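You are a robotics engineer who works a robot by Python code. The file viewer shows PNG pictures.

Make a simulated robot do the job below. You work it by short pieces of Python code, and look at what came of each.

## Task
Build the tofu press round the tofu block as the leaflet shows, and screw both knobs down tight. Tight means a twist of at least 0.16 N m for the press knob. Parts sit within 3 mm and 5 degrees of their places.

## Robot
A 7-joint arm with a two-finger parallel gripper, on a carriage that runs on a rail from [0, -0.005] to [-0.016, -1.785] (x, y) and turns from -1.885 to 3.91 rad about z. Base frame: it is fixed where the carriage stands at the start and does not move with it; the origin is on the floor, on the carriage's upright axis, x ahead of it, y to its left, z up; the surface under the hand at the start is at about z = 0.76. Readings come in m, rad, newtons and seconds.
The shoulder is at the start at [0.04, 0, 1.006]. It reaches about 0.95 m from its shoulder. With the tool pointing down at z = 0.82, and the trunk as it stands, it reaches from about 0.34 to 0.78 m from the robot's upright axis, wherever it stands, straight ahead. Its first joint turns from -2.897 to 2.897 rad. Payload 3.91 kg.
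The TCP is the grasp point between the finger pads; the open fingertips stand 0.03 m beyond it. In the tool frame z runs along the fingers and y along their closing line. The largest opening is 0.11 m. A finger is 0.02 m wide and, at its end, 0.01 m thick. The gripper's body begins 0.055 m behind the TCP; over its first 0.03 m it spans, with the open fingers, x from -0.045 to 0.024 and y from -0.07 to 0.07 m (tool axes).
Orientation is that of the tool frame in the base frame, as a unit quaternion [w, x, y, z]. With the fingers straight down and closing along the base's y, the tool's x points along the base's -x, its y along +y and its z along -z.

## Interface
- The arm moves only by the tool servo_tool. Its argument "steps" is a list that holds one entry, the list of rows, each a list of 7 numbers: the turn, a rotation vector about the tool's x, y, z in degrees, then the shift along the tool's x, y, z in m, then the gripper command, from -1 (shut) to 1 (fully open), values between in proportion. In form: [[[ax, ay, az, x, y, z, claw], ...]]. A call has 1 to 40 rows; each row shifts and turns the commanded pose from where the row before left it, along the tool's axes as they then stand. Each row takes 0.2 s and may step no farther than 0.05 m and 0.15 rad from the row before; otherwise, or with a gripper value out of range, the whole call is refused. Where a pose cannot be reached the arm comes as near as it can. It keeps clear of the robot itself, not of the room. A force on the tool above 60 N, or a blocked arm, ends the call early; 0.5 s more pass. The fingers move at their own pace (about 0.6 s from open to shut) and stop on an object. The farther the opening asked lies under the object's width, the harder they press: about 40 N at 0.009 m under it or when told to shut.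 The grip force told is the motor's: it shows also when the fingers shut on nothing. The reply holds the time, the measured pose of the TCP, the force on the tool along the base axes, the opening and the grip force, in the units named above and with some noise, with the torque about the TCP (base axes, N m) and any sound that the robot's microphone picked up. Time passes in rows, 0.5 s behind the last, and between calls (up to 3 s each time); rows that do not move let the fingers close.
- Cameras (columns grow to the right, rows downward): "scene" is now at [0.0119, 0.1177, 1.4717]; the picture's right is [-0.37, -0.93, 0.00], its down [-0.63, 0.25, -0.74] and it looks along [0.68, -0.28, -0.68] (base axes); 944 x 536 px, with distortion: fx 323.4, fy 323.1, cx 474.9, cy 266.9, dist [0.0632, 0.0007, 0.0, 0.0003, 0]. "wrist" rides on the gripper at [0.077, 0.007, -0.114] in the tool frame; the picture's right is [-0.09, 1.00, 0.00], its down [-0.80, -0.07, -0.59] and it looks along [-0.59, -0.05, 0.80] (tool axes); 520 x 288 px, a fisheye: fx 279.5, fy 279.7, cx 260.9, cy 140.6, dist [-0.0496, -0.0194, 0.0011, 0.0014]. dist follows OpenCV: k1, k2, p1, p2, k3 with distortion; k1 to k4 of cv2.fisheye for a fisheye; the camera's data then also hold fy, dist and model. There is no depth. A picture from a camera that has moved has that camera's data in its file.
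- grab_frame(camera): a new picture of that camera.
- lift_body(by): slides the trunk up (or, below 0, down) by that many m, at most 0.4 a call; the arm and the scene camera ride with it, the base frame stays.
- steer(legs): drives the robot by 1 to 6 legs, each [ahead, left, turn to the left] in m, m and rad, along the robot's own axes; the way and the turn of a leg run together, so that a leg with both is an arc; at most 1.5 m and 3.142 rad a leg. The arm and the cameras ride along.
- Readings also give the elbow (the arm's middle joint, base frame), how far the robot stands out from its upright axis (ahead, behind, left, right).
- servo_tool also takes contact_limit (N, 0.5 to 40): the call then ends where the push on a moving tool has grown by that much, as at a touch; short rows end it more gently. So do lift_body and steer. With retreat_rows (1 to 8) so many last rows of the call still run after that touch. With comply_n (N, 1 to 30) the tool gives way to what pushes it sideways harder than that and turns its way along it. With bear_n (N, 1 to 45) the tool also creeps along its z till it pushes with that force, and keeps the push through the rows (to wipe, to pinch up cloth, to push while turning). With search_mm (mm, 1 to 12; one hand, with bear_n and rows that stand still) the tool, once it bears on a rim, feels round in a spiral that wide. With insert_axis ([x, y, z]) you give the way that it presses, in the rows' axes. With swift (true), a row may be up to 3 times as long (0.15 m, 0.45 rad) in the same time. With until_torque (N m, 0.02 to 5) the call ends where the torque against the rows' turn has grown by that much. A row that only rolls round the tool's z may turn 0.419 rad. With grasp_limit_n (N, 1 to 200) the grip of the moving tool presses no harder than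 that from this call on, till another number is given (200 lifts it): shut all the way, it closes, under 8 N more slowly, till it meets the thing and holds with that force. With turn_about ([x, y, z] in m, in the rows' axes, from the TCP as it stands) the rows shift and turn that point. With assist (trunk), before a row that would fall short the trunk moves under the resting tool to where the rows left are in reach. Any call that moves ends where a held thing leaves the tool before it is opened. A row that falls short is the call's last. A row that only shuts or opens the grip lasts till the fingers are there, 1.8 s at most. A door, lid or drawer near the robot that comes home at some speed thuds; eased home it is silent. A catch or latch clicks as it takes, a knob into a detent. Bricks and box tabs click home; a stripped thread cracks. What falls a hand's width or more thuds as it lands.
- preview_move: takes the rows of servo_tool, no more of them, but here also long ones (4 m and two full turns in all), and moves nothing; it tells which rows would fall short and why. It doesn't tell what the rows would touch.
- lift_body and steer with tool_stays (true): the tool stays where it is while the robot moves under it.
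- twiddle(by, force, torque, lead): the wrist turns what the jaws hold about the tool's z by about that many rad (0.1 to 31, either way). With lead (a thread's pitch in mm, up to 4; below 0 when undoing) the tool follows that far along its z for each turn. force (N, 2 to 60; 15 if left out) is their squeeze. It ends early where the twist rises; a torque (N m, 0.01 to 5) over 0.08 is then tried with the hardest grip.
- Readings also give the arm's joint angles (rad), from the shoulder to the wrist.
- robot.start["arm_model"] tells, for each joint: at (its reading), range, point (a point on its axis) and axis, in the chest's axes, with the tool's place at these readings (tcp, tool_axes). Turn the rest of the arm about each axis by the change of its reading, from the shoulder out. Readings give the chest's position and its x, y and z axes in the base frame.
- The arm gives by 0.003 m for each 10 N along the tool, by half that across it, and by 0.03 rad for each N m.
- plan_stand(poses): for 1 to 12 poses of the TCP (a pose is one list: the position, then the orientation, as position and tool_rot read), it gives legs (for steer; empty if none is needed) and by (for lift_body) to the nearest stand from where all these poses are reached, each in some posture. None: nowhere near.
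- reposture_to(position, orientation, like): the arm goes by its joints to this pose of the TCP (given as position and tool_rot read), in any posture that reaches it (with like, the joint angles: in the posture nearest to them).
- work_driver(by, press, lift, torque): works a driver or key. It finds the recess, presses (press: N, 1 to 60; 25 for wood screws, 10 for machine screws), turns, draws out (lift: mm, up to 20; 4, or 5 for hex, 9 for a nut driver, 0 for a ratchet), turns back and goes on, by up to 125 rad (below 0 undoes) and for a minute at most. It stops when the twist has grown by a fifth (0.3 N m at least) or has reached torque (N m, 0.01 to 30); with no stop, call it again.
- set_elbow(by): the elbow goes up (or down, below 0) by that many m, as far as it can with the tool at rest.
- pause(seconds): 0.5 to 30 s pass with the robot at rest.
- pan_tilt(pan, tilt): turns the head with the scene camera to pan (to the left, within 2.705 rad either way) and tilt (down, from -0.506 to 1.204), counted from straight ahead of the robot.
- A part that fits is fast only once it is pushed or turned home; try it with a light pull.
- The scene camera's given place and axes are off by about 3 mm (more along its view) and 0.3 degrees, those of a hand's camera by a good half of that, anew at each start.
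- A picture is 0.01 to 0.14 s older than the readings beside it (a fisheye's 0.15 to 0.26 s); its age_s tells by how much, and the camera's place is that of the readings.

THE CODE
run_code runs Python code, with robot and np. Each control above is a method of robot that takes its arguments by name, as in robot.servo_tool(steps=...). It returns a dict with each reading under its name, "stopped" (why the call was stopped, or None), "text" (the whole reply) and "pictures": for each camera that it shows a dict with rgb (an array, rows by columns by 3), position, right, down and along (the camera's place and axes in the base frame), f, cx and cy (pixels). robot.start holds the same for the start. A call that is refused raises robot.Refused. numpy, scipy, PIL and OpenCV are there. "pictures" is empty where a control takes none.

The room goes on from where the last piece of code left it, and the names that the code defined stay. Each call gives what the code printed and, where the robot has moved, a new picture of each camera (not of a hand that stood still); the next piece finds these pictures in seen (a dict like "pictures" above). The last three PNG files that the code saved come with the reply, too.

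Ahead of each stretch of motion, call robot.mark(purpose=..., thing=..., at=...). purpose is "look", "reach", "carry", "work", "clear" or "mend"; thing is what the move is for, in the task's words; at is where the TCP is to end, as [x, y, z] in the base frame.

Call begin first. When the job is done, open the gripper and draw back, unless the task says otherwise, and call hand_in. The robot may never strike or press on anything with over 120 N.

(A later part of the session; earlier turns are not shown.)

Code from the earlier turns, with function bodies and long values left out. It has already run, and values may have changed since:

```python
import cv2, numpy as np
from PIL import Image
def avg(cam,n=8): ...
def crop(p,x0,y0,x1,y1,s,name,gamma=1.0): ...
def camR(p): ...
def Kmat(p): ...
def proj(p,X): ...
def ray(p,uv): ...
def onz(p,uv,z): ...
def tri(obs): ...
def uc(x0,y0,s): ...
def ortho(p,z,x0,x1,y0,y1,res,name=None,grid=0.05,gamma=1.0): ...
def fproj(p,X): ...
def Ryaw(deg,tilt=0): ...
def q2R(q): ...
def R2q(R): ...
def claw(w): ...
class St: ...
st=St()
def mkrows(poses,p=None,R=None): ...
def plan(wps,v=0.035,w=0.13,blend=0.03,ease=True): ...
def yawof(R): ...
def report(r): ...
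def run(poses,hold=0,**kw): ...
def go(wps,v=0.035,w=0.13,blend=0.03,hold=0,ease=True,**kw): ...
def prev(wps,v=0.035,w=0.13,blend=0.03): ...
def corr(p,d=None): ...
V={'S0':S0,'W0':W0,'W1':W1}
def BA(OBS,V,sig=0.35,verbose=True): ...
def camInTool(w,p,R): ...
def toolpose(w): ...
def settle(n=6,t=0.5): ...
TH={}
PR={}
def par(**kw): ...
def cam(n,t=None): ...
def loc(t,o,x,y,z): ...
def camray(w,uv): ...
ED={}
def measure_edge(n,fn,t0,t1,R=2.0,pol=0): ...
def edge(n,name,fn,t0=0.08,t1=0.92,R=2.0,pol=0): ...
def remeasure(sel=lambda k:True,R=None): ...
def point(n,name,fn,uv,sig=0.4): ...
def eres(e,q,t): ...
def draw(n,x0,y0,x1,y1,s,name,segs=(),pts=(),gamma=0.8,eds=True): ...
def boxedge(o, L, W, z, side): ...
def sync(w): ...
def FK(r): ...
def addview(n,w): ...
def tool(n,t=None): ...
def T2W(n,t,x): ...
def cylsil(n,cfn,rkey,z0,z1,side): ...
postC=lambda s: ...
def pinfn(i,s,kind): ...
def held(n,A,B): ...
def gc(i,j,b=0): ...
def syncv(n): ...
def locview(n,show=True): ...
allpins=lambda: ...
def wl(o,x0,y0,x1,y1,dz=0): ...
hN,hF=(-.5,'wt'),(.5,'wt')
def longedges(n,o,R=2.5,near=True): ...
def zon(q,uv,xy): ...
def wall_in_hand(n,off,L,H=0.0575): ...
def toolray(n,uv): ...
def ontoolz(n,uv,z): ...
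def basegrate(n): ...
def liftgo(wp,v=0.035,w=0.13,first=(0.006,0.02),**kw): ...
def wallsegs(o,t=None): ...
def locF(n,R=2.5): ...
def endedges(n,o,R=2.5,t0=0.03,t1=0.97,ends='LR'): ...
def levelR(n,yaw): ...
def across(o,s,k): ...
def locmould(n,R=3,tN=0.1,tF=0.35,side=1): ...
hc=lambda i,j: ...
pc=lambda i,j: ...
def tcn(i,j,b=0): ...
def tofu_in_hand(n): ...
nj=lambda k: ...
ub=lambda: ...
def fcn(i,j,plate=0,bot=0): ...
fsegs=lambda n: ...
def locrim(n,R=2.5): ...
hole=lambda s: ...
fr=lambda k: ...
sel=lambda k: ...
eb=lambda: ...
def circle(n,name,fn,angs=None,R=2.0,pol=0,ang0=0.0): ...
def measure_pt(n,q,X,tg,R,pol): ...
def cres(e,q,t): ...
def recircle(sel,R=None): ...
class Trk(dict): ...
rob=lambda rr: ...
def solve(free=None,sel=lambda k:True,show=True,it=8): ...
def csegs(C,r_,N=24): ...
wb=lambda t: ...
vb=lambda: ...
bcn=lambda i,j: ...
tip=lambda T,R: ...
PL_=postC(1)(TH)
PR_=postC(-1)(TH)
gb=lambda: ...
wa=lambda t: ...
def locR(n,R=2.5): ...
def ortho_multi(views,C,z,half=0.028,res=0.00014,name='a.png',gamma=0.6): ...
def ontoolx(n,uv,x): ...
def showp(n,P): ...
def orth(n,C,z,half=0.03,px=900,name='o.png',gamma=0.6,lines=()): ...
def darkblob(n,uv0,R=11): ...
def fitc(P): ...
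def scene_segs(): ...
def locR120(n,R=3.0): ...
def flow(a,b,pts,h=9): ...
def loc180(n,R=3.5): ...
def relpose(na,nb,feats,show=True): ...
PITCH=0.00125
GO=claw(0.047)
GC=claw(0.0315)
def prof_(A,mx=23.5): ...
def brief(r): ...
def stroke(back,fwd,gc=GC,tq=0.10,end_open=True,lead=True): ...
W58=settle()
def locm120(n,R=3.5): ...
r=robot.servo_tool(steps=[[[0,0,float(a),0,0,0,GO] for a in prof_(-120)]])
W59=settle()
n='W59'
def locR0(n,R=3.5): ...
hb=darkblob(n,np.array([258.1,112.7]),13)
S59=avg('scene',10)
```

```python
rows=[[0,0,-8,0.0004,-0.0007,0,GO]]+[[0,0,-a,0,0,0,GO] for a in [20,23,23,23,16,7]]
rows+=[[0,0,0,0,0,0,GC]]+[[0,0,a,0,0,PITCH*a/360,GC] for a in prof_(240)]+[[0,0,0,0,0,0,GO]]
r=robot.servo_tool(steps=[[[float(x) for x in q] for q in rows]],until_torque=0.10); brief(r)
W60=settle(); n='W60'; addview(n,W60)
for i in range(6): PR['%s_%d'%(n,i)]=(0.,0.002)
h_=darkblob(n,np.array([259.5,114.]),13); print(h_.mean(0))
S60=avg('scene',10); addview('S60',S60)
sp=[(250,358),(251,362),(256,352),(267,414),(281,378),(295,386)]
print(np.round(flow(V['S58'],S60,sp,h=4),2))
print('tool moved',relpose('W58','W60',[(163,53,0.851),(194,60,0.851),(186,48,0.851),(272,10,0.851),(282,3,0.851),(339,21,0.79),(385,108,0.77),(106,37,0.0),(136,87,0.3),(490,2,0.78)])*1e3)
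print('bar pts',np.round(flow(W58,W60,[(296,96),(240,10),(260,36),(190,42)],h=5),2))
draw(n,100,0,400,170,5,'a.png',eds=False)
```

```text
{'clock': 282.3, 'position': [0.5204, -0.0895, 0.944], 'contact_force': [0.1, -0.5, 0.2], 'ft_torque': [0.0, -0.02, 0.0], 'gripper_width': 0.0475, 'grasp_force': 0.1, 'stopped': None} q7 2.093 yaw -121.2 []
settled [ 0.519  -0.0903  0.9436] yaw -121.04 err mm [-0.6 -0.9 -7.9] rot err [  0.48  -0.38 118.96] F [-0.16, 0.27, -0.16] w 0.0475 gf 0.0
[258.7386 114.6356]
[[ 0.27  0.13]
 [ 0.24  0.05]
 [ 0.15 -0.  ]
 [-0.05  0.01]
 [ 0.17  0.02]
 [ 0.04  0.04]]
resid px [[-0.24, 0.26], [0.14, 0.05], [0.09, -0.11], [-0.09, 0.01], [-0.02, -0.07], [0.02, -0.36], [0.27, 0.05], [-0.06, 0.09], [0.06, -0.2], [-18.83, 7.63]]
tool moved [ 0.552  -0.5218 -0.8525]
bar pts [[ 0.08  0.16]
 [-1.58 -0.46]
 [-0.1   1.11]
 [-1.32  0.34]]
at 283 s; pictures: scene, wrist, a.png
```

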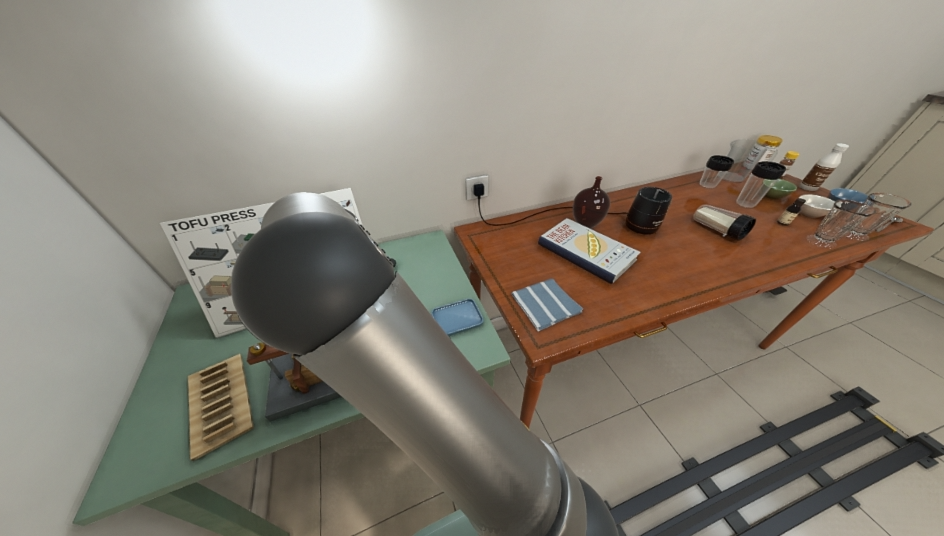

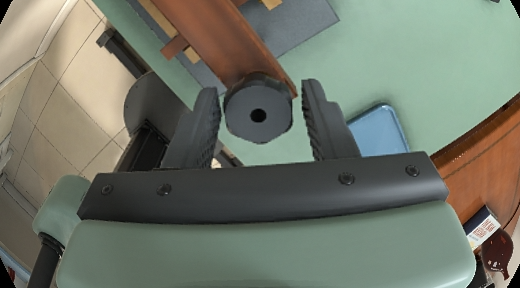

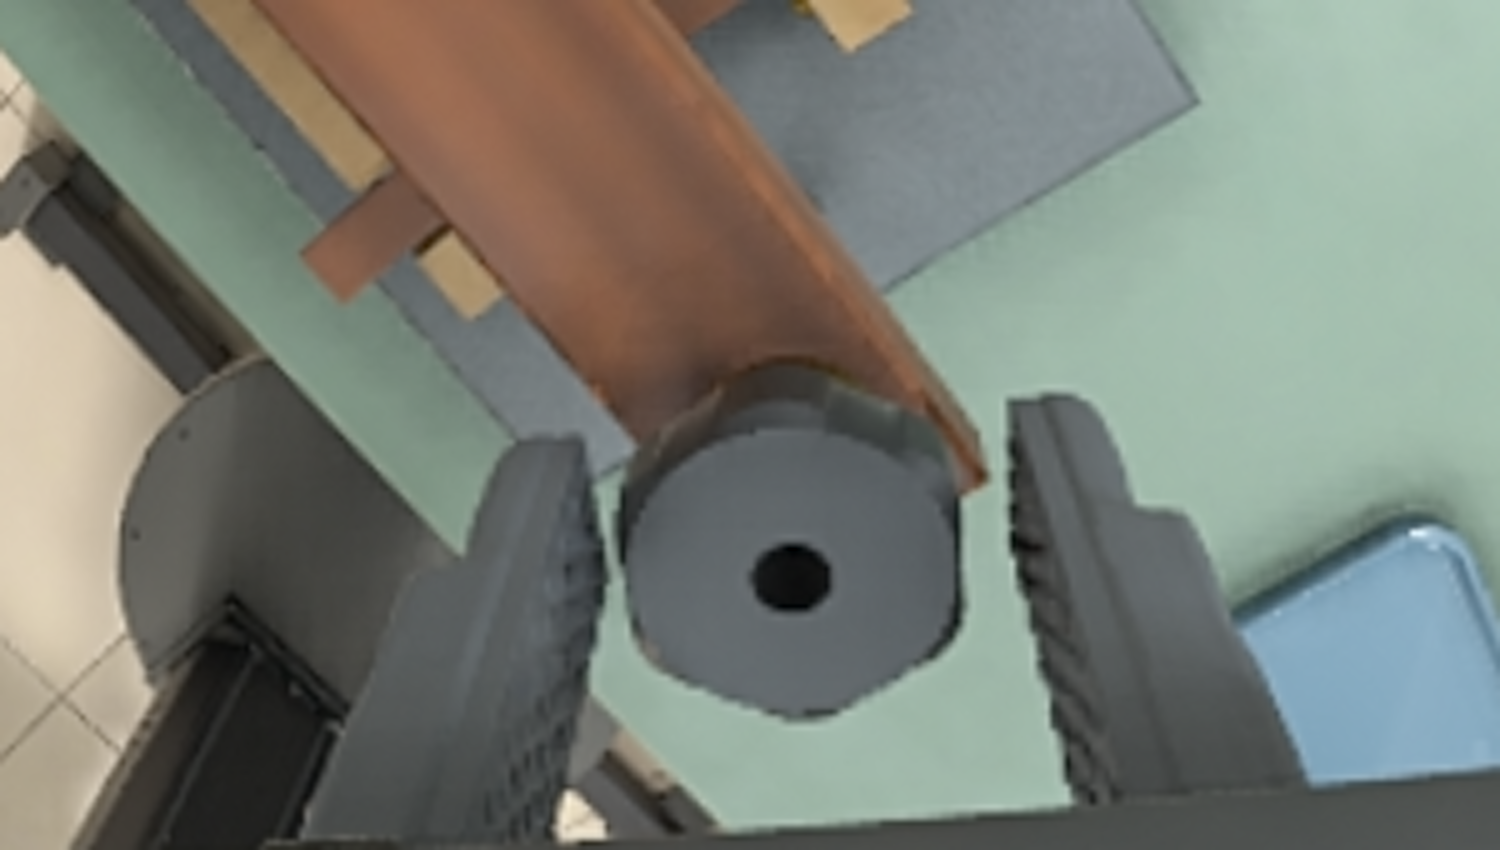

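```python
sync(W60); st.p=np.array([0.5196,-0.0897,0.9436]); st.g=GO
K2=np.array([0.8414,-0.1763,0.7746]); PIT=25
Rg2=Ryaw(35,PIT); ax2=Rg2.apply([0,0,1]); print(ax2, Rg2.apply([0,1,0]))
G2=K2-0.0224*ax2; pre2=G2-0.045*ax2; print(G2,pre2)
g52=claw(0.052)
wps=[(st.p+[0,0,0.035],Ryaw(-112),GO),(np.array([0.545,-0.125,1.0]),Ryaw(-70,3),g52),(np.array([0.64,-0.225,0.975]),Ryaw(0,14),g52),(pre2-0.07*ax2+[-0.01,-0.005,0],Ryaw(33,PIT-1),g52),(pre2,Rg2,g52)]
ps=plan(wps,v=0.035,w=0.145); print(len(ps))
print(robot.preview_move(steps=[mkrows(ps+[(G2,Rg2,g52)])])['text'])
# clearance of the hand to the leaflet's face and right edge
lb=np.array([0.754,-0.131,0.76]); up=np.array([np.sin(np.radians(30)),0,np.cos(np.radians(30))])
def boxpts(x0,x1,y0,y1,z0,z1,n=7): return np.array([[x,y,z] for x in np.linspace(x0,x1,n) for y in np.linspace(y0,y1,n) for z in np.linspace(z0,z1,n)])
HP=np.r_[boxpts(-0.01,0.01,-0.04,0.04,-0.055,0.03),boxpts(-0.045,0.024,-0.07,0.07,-0.085,-0.055),boxpts(-0.05,0.05,-0.08,0.08,-0.14,-0.085),boxpts(0.05,0.105,-0.025,0.035,-0.145,-0.105),boxpts(-0.05,0.05,-0.05,0.05,-0.33,-0.14)]
def leafd(p,R):
    P=p+R.apply(HP)-lb; s=np.clip(P@up,0,0.27); y=np.clip(P[:,1],0,0.36)
    return np.linalg.norm(P-np.outer(s,up)-np.outer(y,[0,1,0]),axis=1).min()
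print([round(leafd(p,R)*1e3) for p,R,g in ps+[(G2,Rg2,0)]])
print([round(float((p+R.apply(HP))[:,2].min()),3) for p,R,g in ps])
print([np.round(p,3).tolist() for p,R,g in ps[:10]])
```

```text
[ 0.3462  0.2424 -0.9063] [-0.5736  0.8192  0.    ]
[ 0.8336 -0.1817  0.7949] [ 0.8181 -0.1926  0.8357]
23
every row is in reach
[253, 261, 259, 257, 255, 252, 248, 238, 228, 219, 211, 204, 198, 192, 188, 169, 139, 110, 81, 56, 32, 24, 24, 4]
[0.929, 0.95, 0.954, 0.958, 0.962, 0.966, 0.969, 0.965, 0.962, 0.959, 0.955, 0.952, 0.95, 0.947, 0.944, 0.934, 0.918, 0.902, 0.886, 0.87, 0.843, 0.814, 0.804]
[[0.52, -0.09, 0.959], [0.522, -0.092, 0.98], [0.526, -0.099, 0.984], [0.531, -0.106, 0.989], [0.536, -0.113, 0.993], [0.541, -0.12, 0.997], [0.548, -0.128, 0.999], [0.559, -0.139, 0.996], [0.57, -0.151, 0.994], [0.581, -0.162, 0.991]]
at 283 s; pictures: scene, wrist
```

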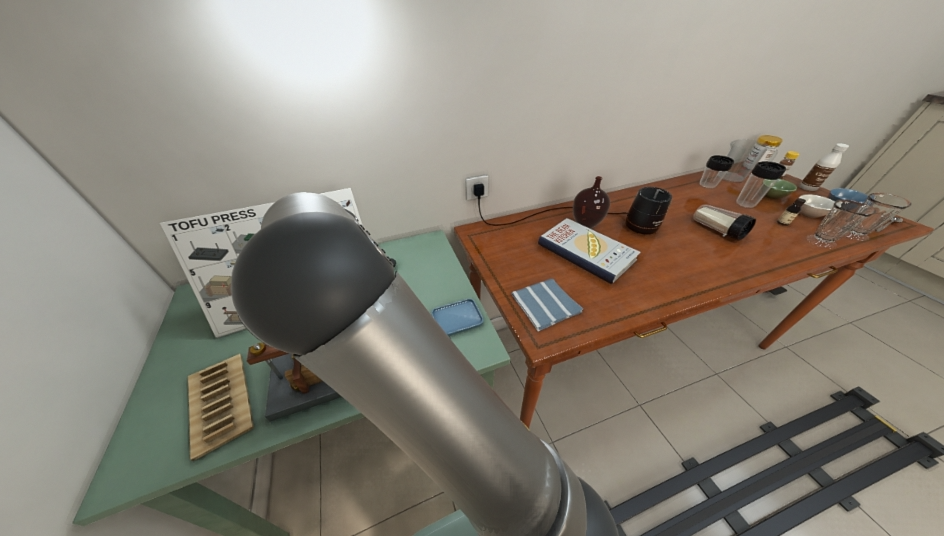

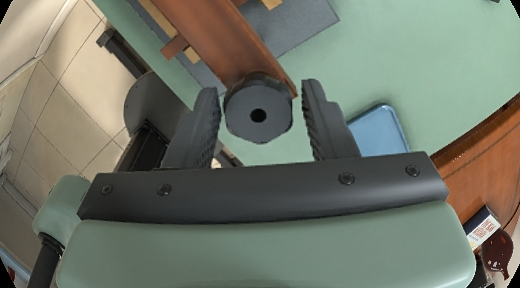

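```python
print([k for k in V if k.startswith('S')])
s0=[k for k in V if k.startswith('S')][0]
draw('S48',330,175,400,300,9,'a.png',eds=False)
c0=cam(s0); print(s0,c0['position'],proj(c0,lb),proj(c0,lb+0.25*up))
u=proj(c0,lb+0.12*up)[0]; x0,y0=int(u[0]-40),int(u[1]-60); print(x0,y0)
draw(s0,x0,y0,x0+80,y0+120,9,'b.png',eds=False)
draw('S48',435,200,515,290,12,'c.png',eds=False)
```

```text
['S0', 'S11', 'S37', 'S48', 'S58', 'S59', 'S60']
S0 [0.0082 0.12   1.4794] [[460.4904 267.1458]] [[444.6027 190.2776]]
413 171
at 283 s; pictures: a.png, b.png, c.png
```

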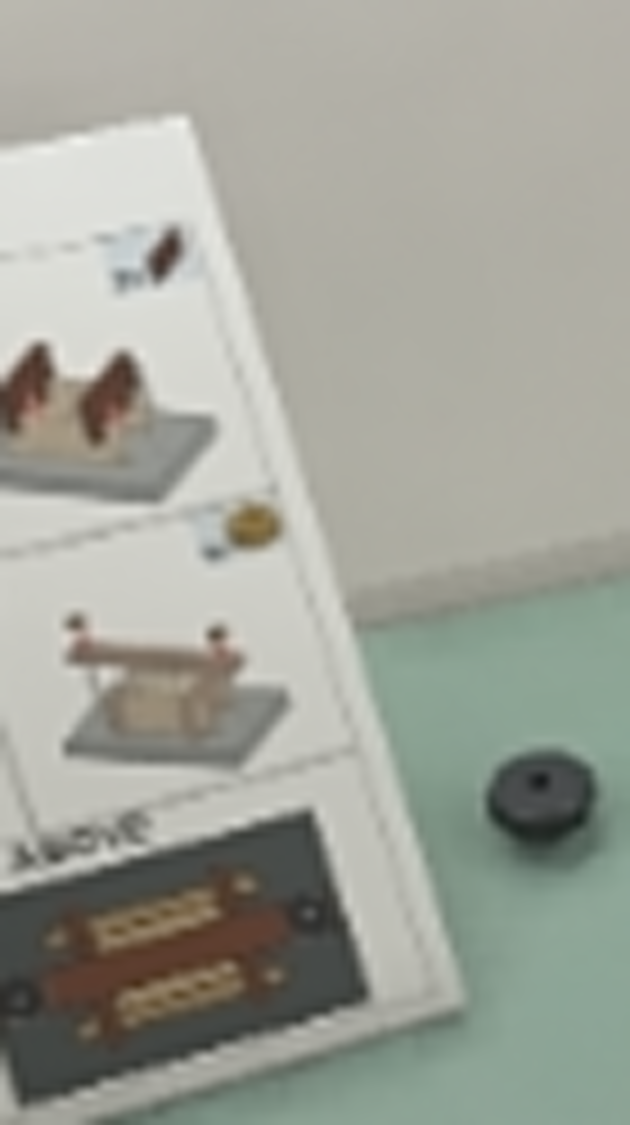

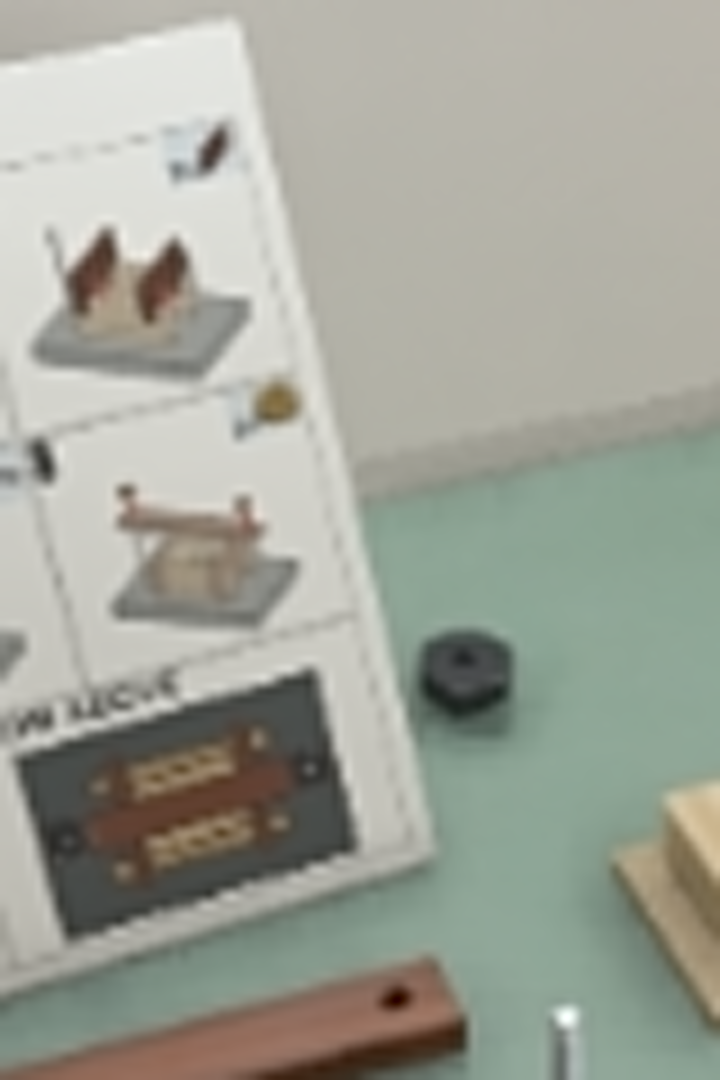

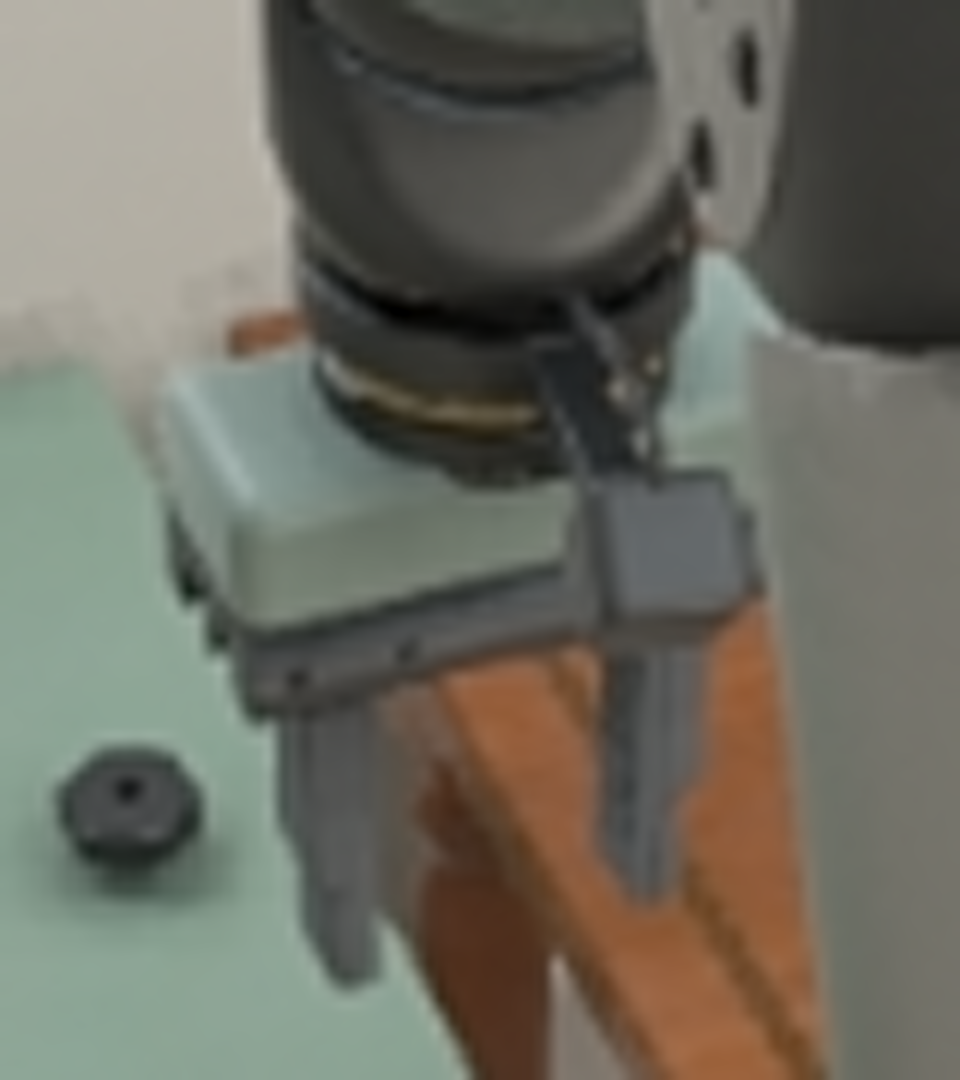

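```python
fa=uc(330,175,9); fb=uc(413,171,9)
def tri2(obs):
    A=np.zeros((3,3));b=np.zeros(3)
    for n_,uv in obs:
        c_=cam(n_); o=np.array(c_['position']); d=onz(c_,np.ravel(uv),0.0)[0]-o; d/=np.linalg.norm(d); M=np.eye(3)-np.outer(d,d); A+=M; b+=M@o
    return np.linalg.solve(A,b)
top=tri2([('S48',fa(187,114)),('S0',fb(238,17))]); bot=tri2([('S48',fa(464,1003)),('S0',fb(435,852))])
print(top,bot,np.degrees(np.arctan2(top[0]-bot[0],top[2]-bot[2])))
pw,Mw=tool('W48')
def boxsegs(x0,x1,y0,y1,z0,z1,p,M):
    C=[p+M@np.array([x,y,z]) for x in (x0,x1) for y in (y0,y1) for z in (z0,z1)]
    return [(C[i],C[j]) for i in range(8) for j in range(i+1,8) if bin(i^j).count('1')==1]
draw('S48',435,200,515,290,12,'c.png',segs=boxsegs(-0.045,0.026,-0.058,0.058,-0.11,-0.055,pw,Mw),eds=False)
lb=bot.copy(); up=(top-bot)/np.linalg.norm(top-bot)
HP=np.r_[boxpts(-0.01,0.01,-0.042,0.042,-0.055,0.03),boxpts(-0.045,0.026,-0.058,0.058,-0.11,-0.055,9),boxpts(0.05,0.105,-0.025,0.035,-0.145,-0.105),np.array([[0.048*np.cos(a),0.048*np.sin(a),z] for a in np.radians(np.arange(0,360,15)) for z in np.linspace(-0.33,-0.11,12)])]
for p_ in (20,22,25,28):
    R_=Ryaw(35,p_); a_=R_.apply([0,0,1]); print(p_,round(leafd(K2-0.0224*a_,R_)*1e3),round(leafd(K2-0.05*a_,R_)*1e3))
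```

```text
[ 0.9061 -0.1251  1.0236] [ 0.7578 -0.134   0.7639] 29.72340930056785
20 4 10
22 3 13
25 3 19
28 5 22
at 283 s; pictures: c.png
```

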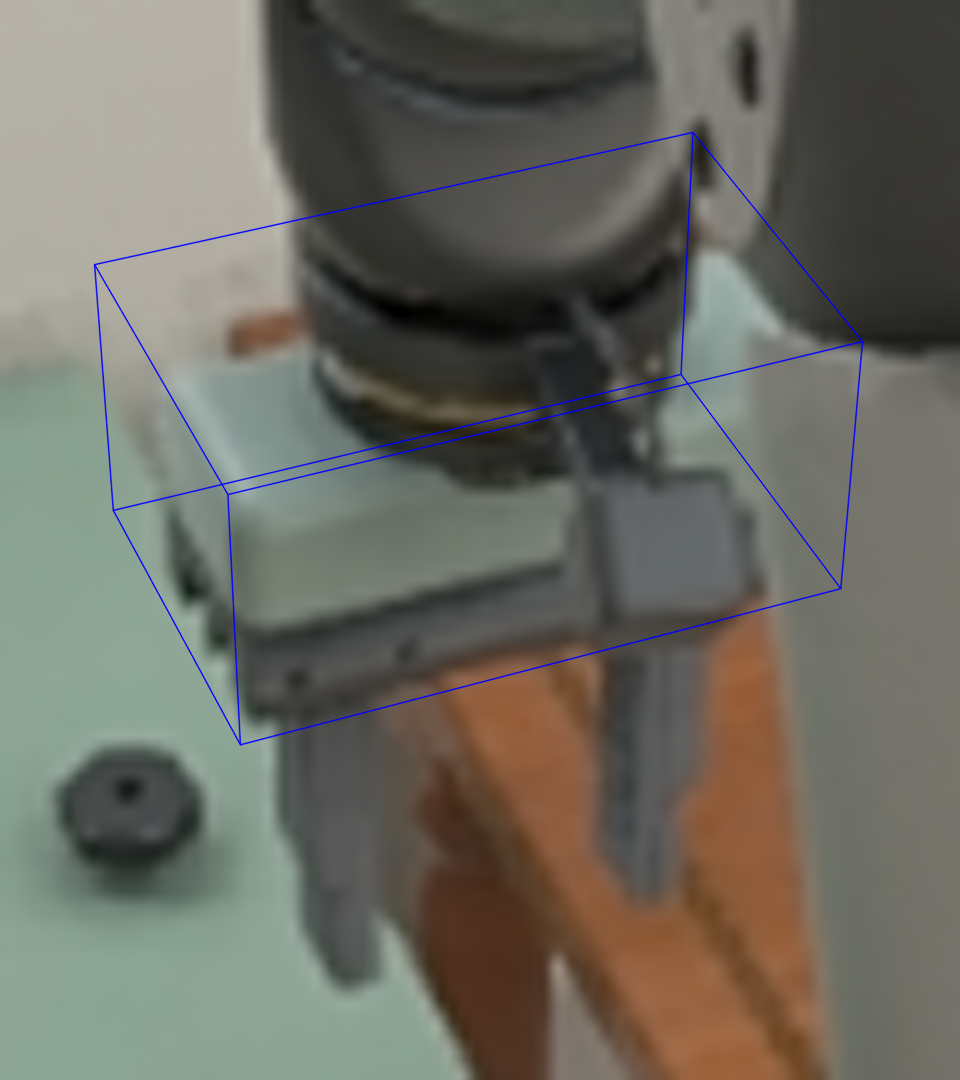

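```python
for i in range(1,49):
    s_=globals().get('S%d'%i); w_=globals().get('W%d'%i)
    if isinstance(s_,dict) and isinstance(w_,dict) and 'tp' in w_:
        print(i,np.round(w_['tp'],3),'yaw %.0f'%yawof(w_['tR']),w_.get('gw'))
```

```text
1 [ 0.488 -0.166  0.99 ] yaw 87 None
3 [ 0.489 -0.169  0.804] yaw 93 0.1019
6 [0.52  0.015 0.924] yaw 0 0.0889
9 [0.608 0.26  0.88 ] yaw -77 0.0345
11 [0.559 0.017 0.885] yaw -91 0.0108
12 [0.556 0.013 0.86 ] yaw -90 0.0108
15 [0.484 0.014 0.886] yaw -90 0.0109
16 [0.484 0.015 0.861] yaw -91 0.0109
19 [ 0.521 -0.035  0.933] yaw -1 0.0107
20 [ 0.52  -0.04   0.871] yaw -1 0.0107
24 [0.522 0.071 0.871] yaw -0 0.0109
25 [ 0.65  -0.319  0.861] yaw -21 0.11
29 [0.523 0.016 0.883] yaw -0 0.0879
30 [0.519 0.016 0.884] yaw -0 0.0938
37 [0.519 0.016 0.965] yaw -91 0.0334
38 [0.521 0.016 0.92 ] yaw -91 0.0334
39 [0.636 0.008 0.831] yaw -5 0.0403
42 [0.525 0.119 0.932] yaw -5 0.0229
43 [ 0.472 -0.334  0.828] yaw 0 0.0402
48 [ 0.518 -0.348  0.977] yaw 0 0.052
at 283 s; pictures: none, as the robot has not moved
```

```python
for i,nm in [(1,'a.png'),(38,'b.png'),(9,'c.png')]:
    s_=globals()['S%d'%i]; w_=globals()['W%d'%i]; V['S%d'%i]=s_
    p_=w_['tp']; M_=w_['tR'].as_matrix(); u=proj(cam('S%d'%i),p_+M_@[0,0,-0.07])[0]
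    x0,y0=int(u[0]-45),int(u[1]-45)
    draw('S%d'%i,x0,y0,x0+90,y0+90,11,nm,segs=boxsegs(-0.045,0.026,-0.058,0.058,-0.085,-0.055,p_,M_),eds=False,gamma=0.6)
```

```text
at 283 s; pictures: a.png, b.png, c.png
```

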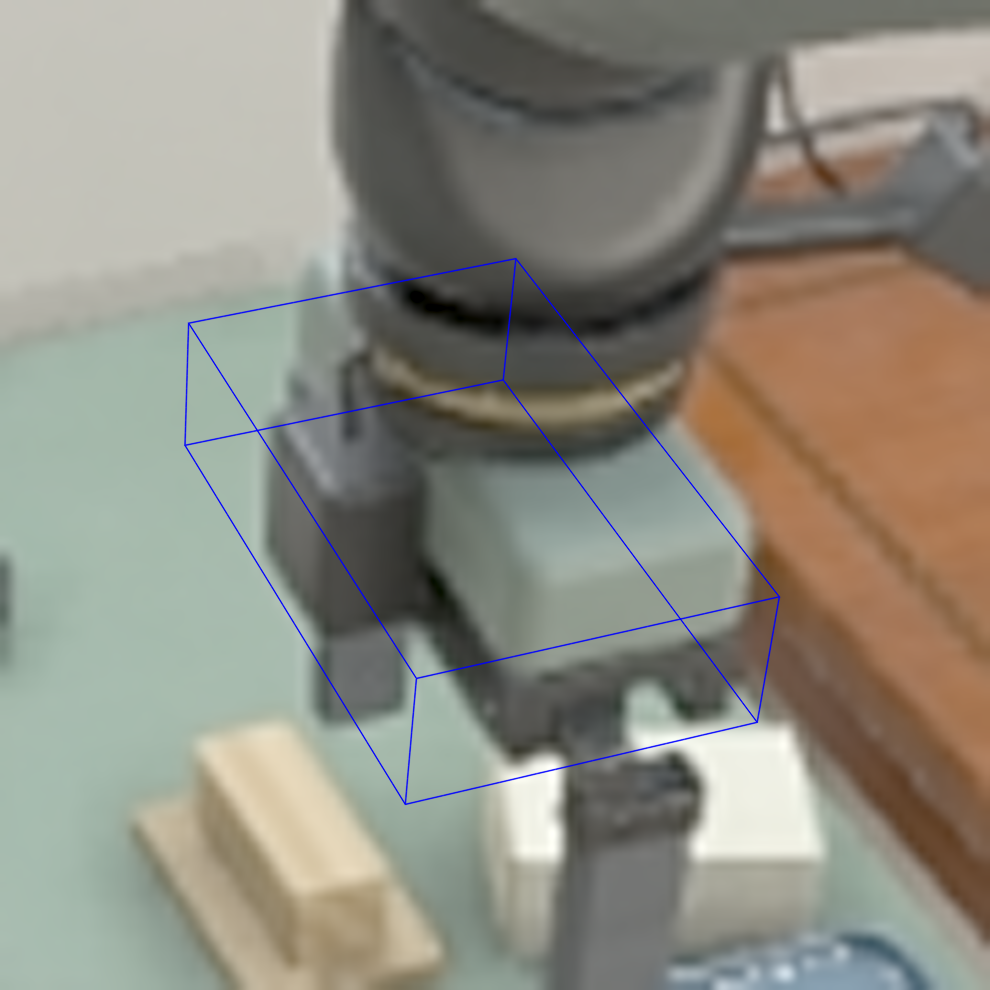

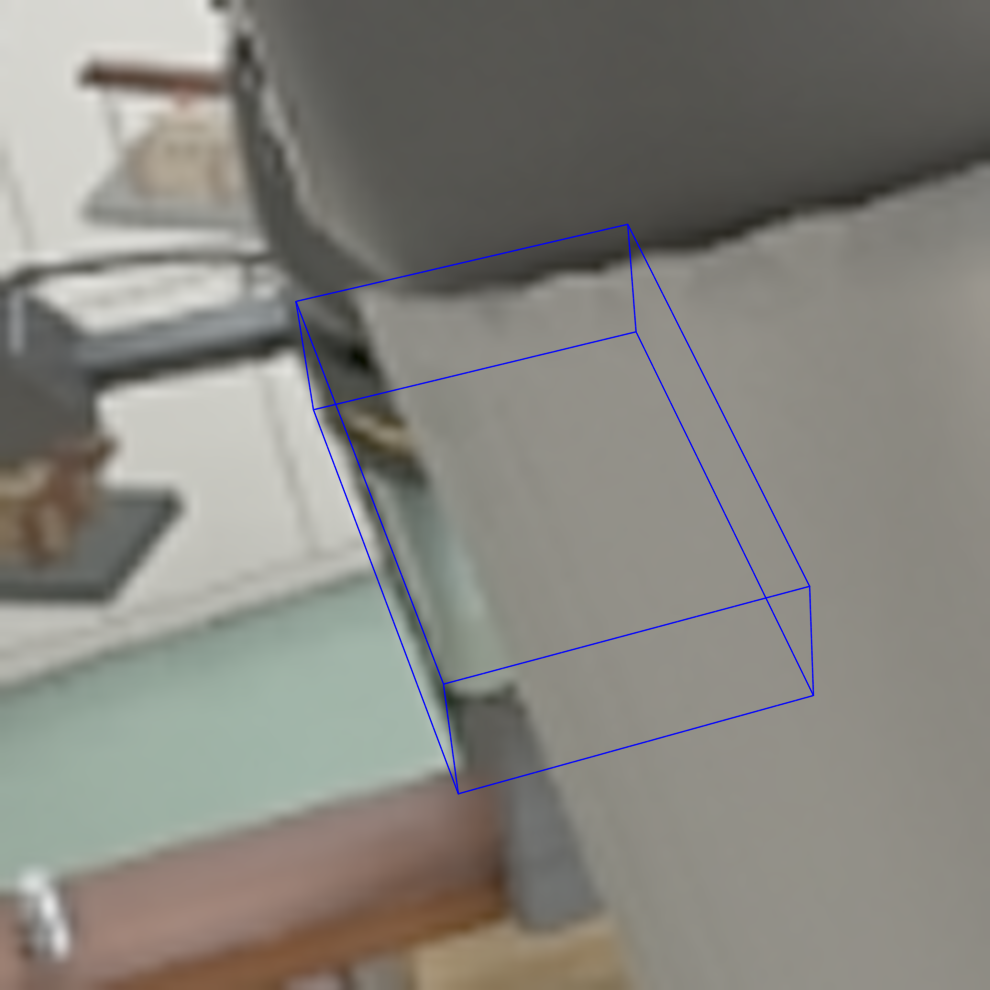

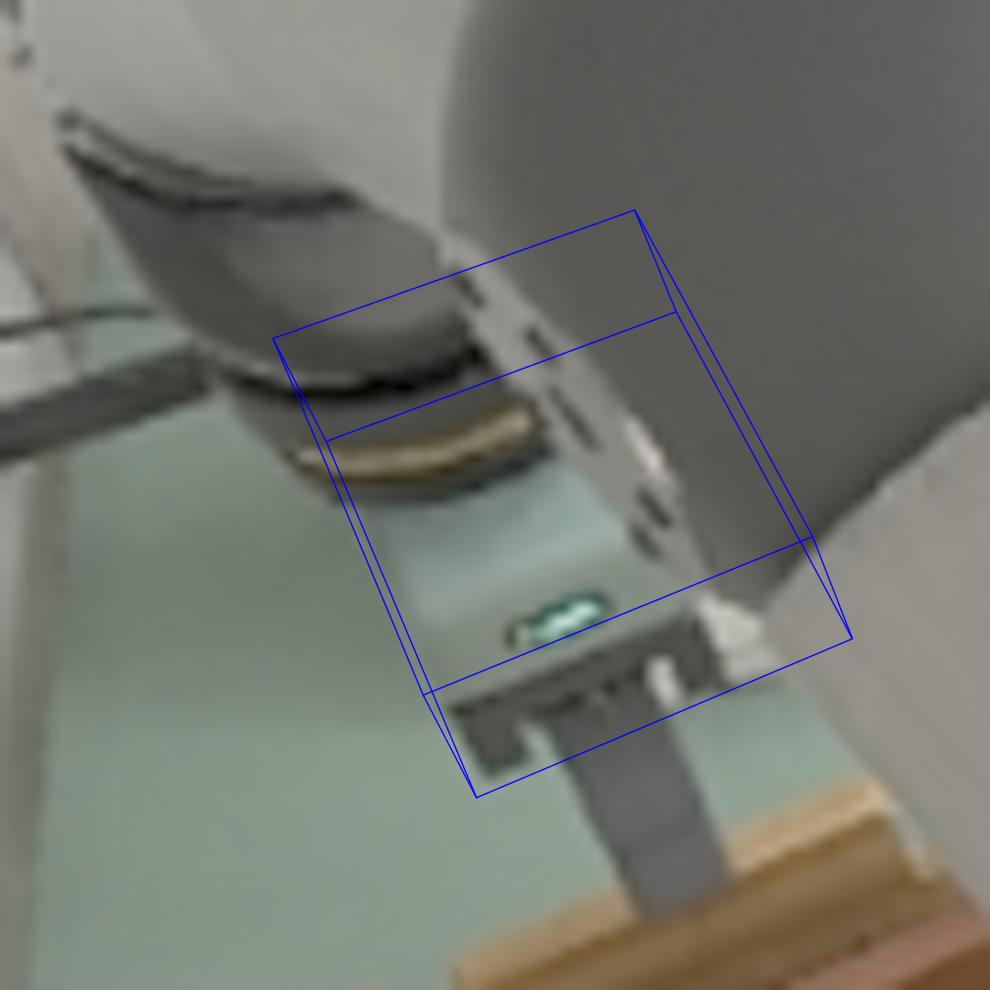

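```python
HP=np.r_[boxpts(-0.01,0.01,-0.042,0.042,-0.055,0.03),boxpts(-0.025,0.025,-0.056,0.056,-0.105,-0.055,11),boxpts(-0.046,-0.024,-0.025,0.025,-0.105,-0.055),boxpts(0.05,0.105,-0.025,0.035,-0.145,-0.105),np.array([[0.045*np.cos(a),0.045*np.sin(a),z] for a in np.radians(np.arange(0,360,15)) for z in np.linspace(-0.33,-0.11,12)])]
for p_ in (18,20,22,25,28,31):
    R_=Ryaw(35,p_); a_=R_.apply([0,0,1]); print(p_,round(leafd(K2-0.0224*a_,R_)*1e3),round(leafd(K2-0.05*a_,R_)*1e3),round(leafd(K2-0.0224*a_+[0,0,0.02],R_)*1e3))
print([round(leafd(p,R)*1e3) for p,R,g in ps+[(G2,Rg2,0)]])
# can the leaning hand start the thread on the left post? preview of the whole errand
def lean_at(Kmid,yaw,pit=PIT):
    R_=Ryaw(yaw,pit); return Kmid-0.0224*R_.apply([0,0,1]),R_,-1
KP=np.array([PL_[0],PL_[1],0.9163+0.0141])
seq=[(pre2,Rg2,g52),(G2,Rg2,g52),(pre2,Rg2,-1),(np.array([0.66,-0.16,0.98]),Ryaw(50,PIT),-1),lean_at(KP+[0,0,0.04],90),lean_at(KP,90)]+[lean_at(KP,y_) for y_ in (60,30,0,-30)]+[(KP+[0,0,0.02],Ryaw(-30),0),(KP+[0,0,0.02],Ryaw(60),0),(KP+[0,0,0.02],Ryaw(150),0),(KP+[0,0,0.02],Ryaw(30),0),(KP+[0,0,0.02],Ryaw(-90),0)]
try: print(robot.preview_move(steps=[mkrows([ps[4],ps[12]]+seq[:11])])['text'])
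except Exception as e: print(e)
```

```text
18 3 18 11
20 4 19 13
22 6 19 15
25 9 21 18
28 13 22 19
31 16 23 20
[252, 260, 258, 256, 254, 251, 247, 237, 227, 219, 211, 204, 198, 192, 188, 169, 139, 110, 82, 56, 31, 21, 21, 9]
every row is in reach
at 283 s; pictures: scene, wrist
```

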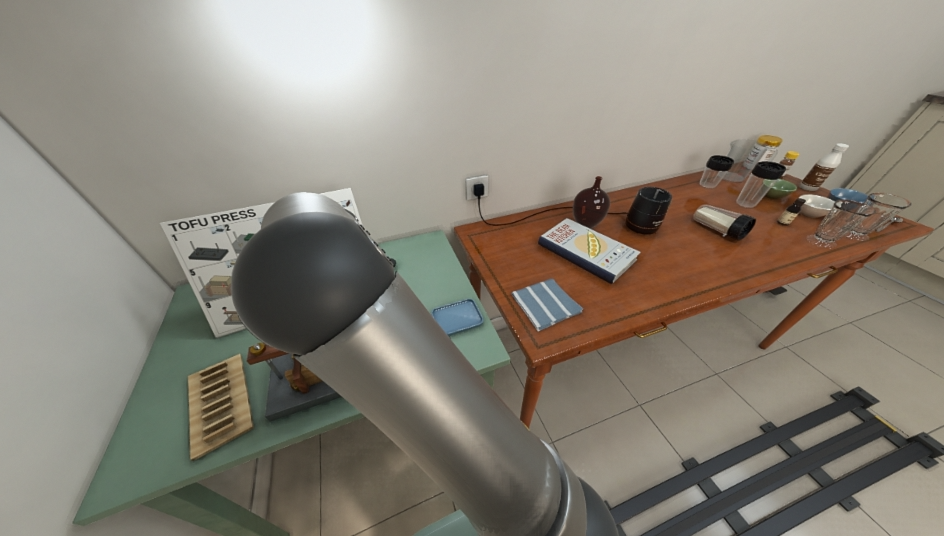

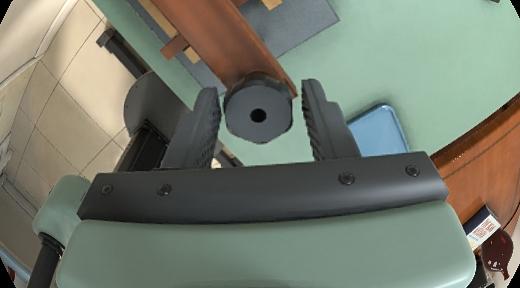

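```python
PIT=27
Rg2=Ryaw(35,PIT); ax2=Rg2.apply([0,0,1])
G2=K2-0.0224*ax2; pre2=G2-0.042*ax2
g50=claw(0.050)
wps=[(st.p+[0,0,0.04],Ryaw(-112),GO),(np.array([0.545,-0.125,1.0]),Ryaw(-70,3),g50),(np.array([0.64,-0.225,0.975]),Ryaw(0,14),g50),(pre2-0.07*ax2+[-0.01,-0.005,0],Ryaw(33,PIT-1),g50),(pre2,Rg2,g50)]
ps=plan(wps,v=0.035,w=0.145)
print(min(round(leafd(p,R)*1e3) for p,R,g in ps))
robot.mark(purpose='reach',thing='press knob',at=[float(x) for x in G2])
r=run(ps)
W61=settle(); n='W61'; addview(n,W61)
Image.fromarray(np.uint8(np.clip(W61['rgb'],0,255))).resize((1560,864),Image.LANCZOS).save('w.png')
draw(n,190,30,330,150,10,'a.png',segs=list(csegs(np.array([K2[0],K2[1],0.7806]),0.0178))+list(csegs(np.array([K2[0],K2[1],0.7806]),0.0043)),eds=False,gamma=0.6)
```

```text
22
t 287.8 pos [0.8158, -0.1928, 0.8316] err mm [-1.7  0.3 -0.4] rot err deg [ 0.   -0.31  0.3 ] F [0.2, -0.2, -0.7] T [0.0, 0.0, 0.0] w 0.0499 gf 0.0 stopped None
    ['joint angles: [0.007, 1.133, 0.068, 0.881, 0.293, 0.747, -0.778]', "joints allow a turn about the tool's z of: [4.014, -2.618]", 'chest position: [-0.0028, -0.2626, 1.0063]', 'stops so far: 1, the hardest at 106 N']
settled [ 0.8176 -0.1927  0.8323] yaw 35.29 err mm [0.1 0.4 0.3] rot err [ 0.02 -0.47  0.16] F [0.3, 0.18, 0.03] w 0.0499 gf 0.1
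at 288 s; pictures: scene, wrist, w.png, a.png
```

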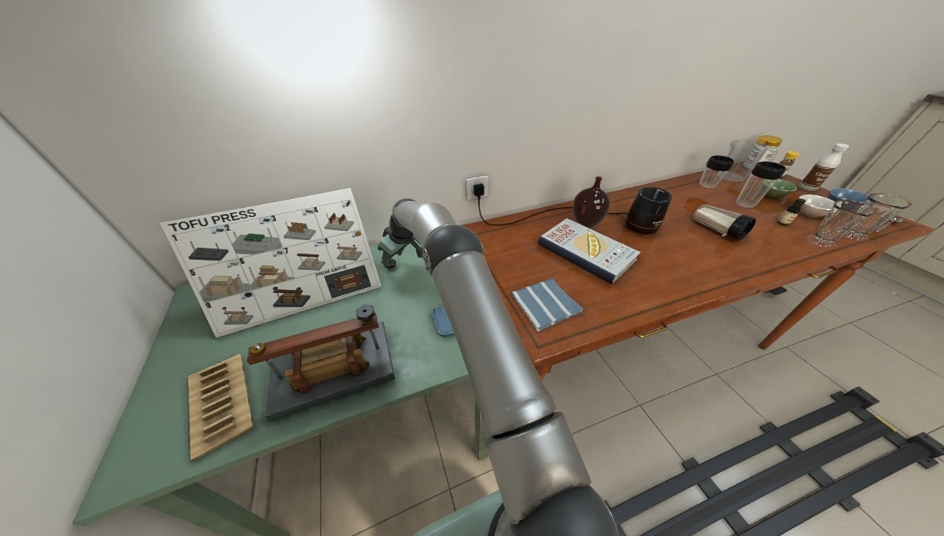

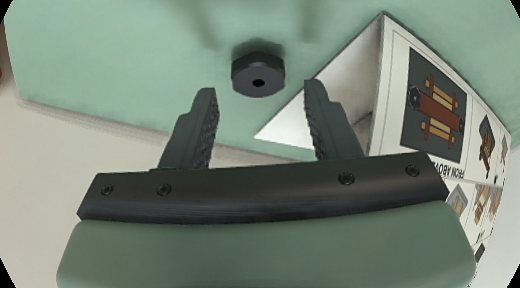

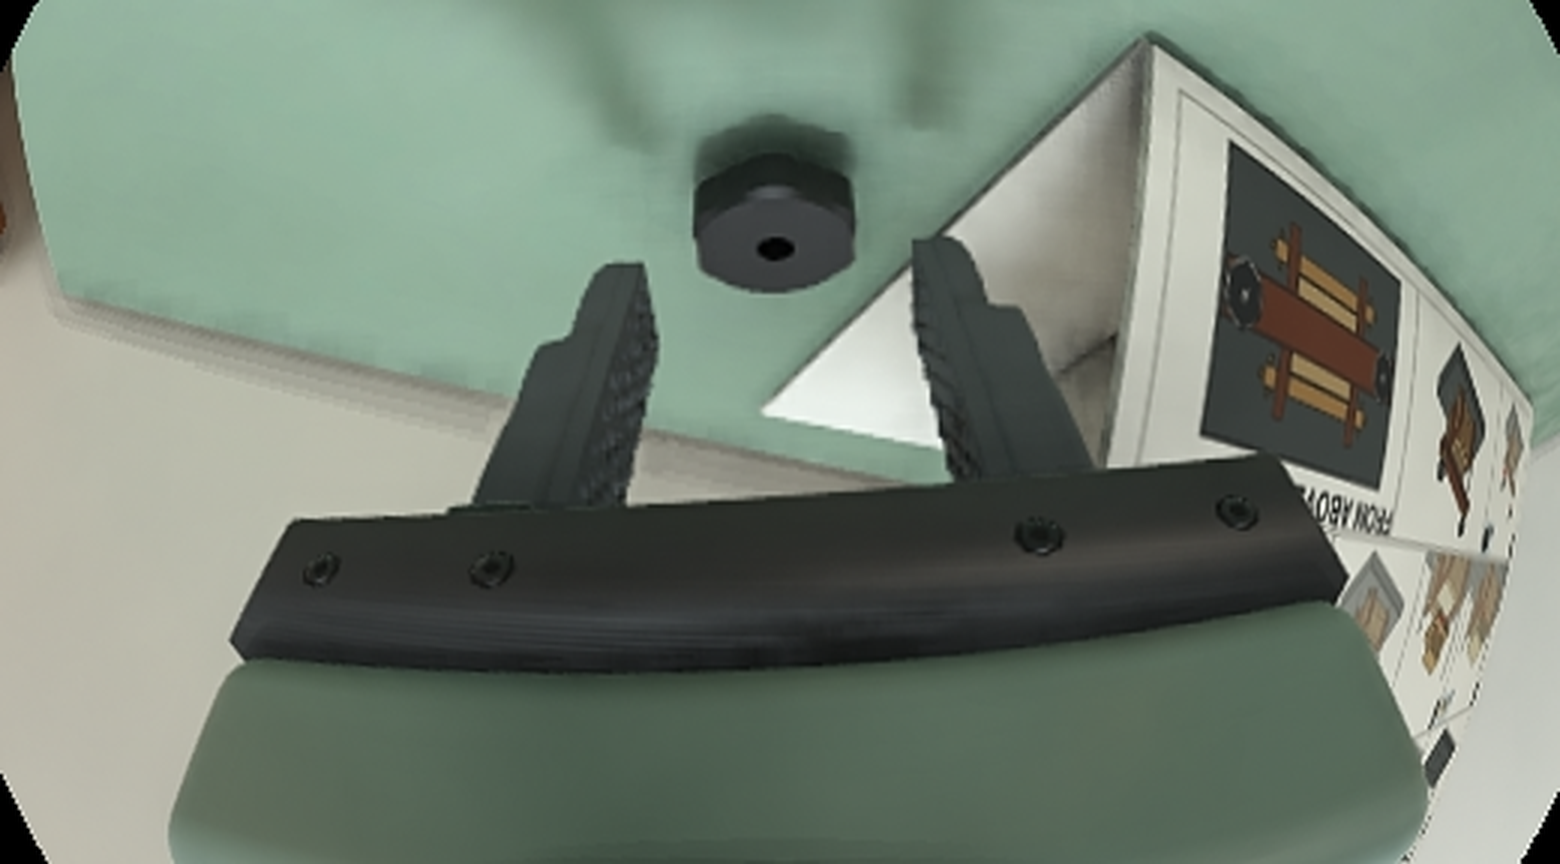

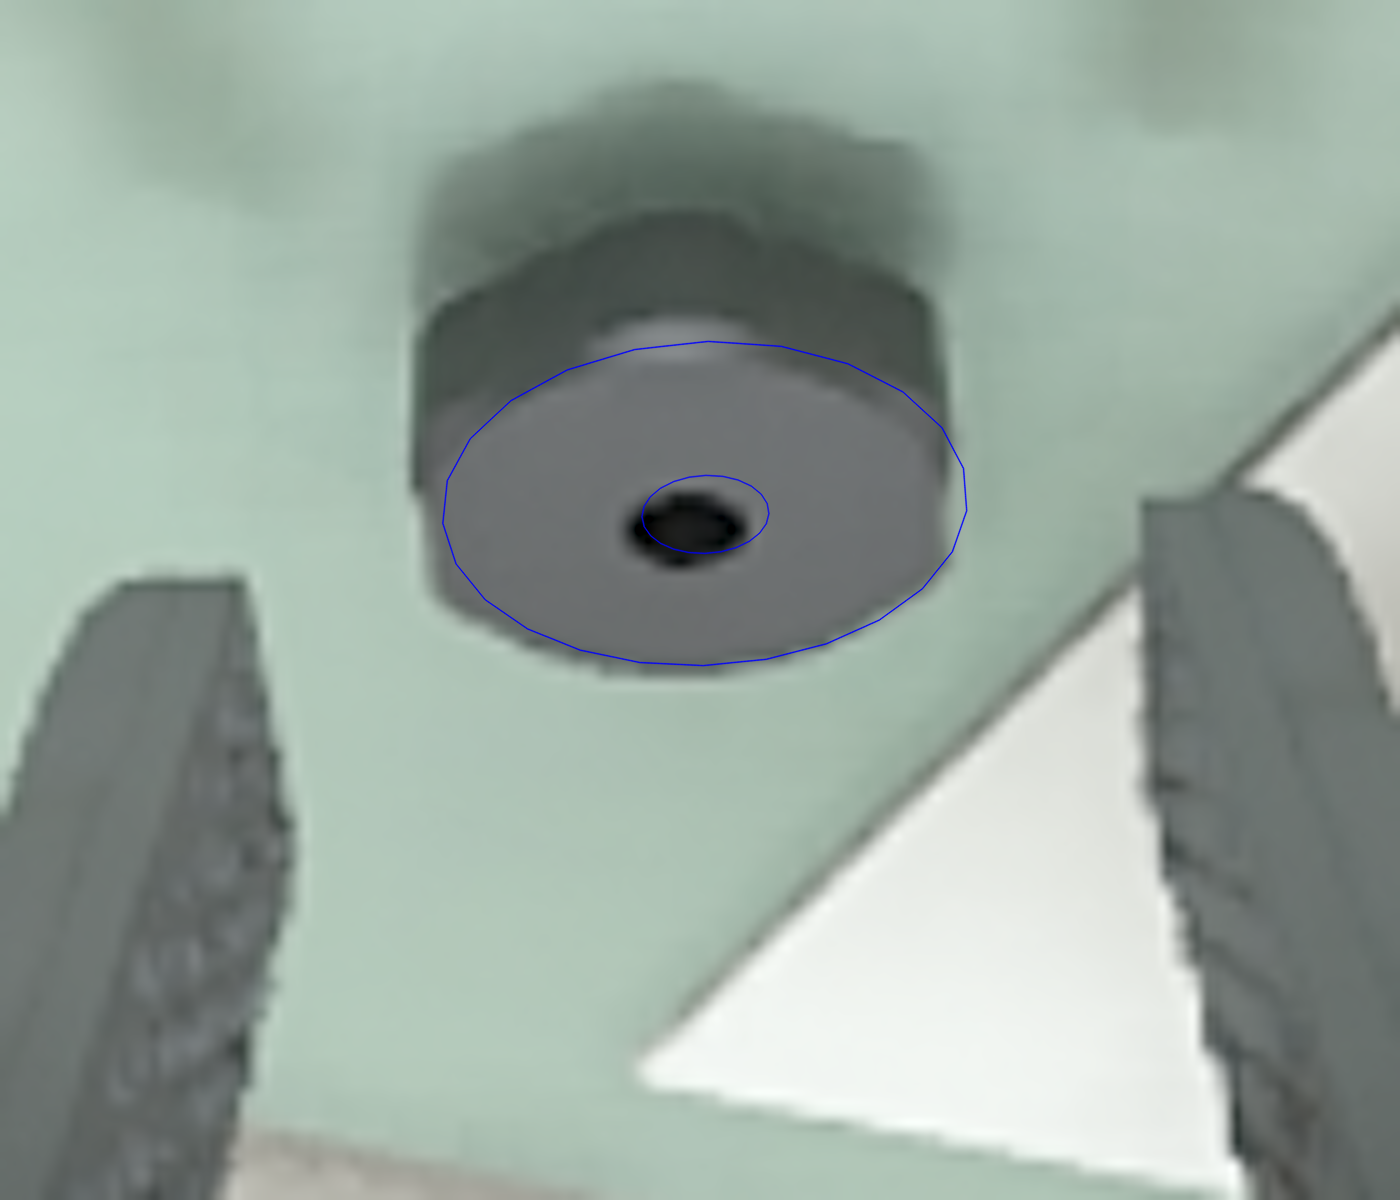

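```python
f61=uc(190,30,10)
def holefit(n,uv0,z=None,R=12):
    h_=darkblob(n,np.ravel(uv0),R); h_=darkblob(n,h_.mean(0),R); return h_
h61=holefit('W61',f61(686,529),R=10)
for z in (0.779,0.7806,0.782):
    print(z,fitc(onz(cam('W61'),h61,z)))
k2=np.r_[fitc(onz(cam('W61'),h61,0.7806))[0],0.7806]
orth('W61',k2,0.7795,name='o.png')
print('foot edge',onz(cam('W61'),np.array([np.ravel(f61(640,1075)),np.ravel(f61(1140,570)),np.ravel(f61(1399,330))]),0.762))
h49=holefit('W49',np.array([440.2,165.8]),R=7); print(fitc(onz(cam('W49'),h49,0.7806)), tri2([('W49',h49.mean(0)),('W61',h61.mean(0))]))
```

```text
0.779 (array([ 0.8453, -0.1755]), np.float64(0.004362714699067695))
0.7806 (array([ 0.8435, -0.1766]), np.float64(0.004304341772010792))
0.782 (array([ 0.842 , -0.1775]), np.float64(0.004253265460979785))
foot edge [[ 0.9481 -0.1207  0.762 ]
 [ 0.8504 -0.1288  0.762 ]
 [ 0.8163 -0.1303  0.762 ]]
(array([ 0.8433, -0.1745]), np.float64(0.004185566894945349)) [ 0.837  -0.1807  0.7867]
at 288 s; pictures: o.png
```

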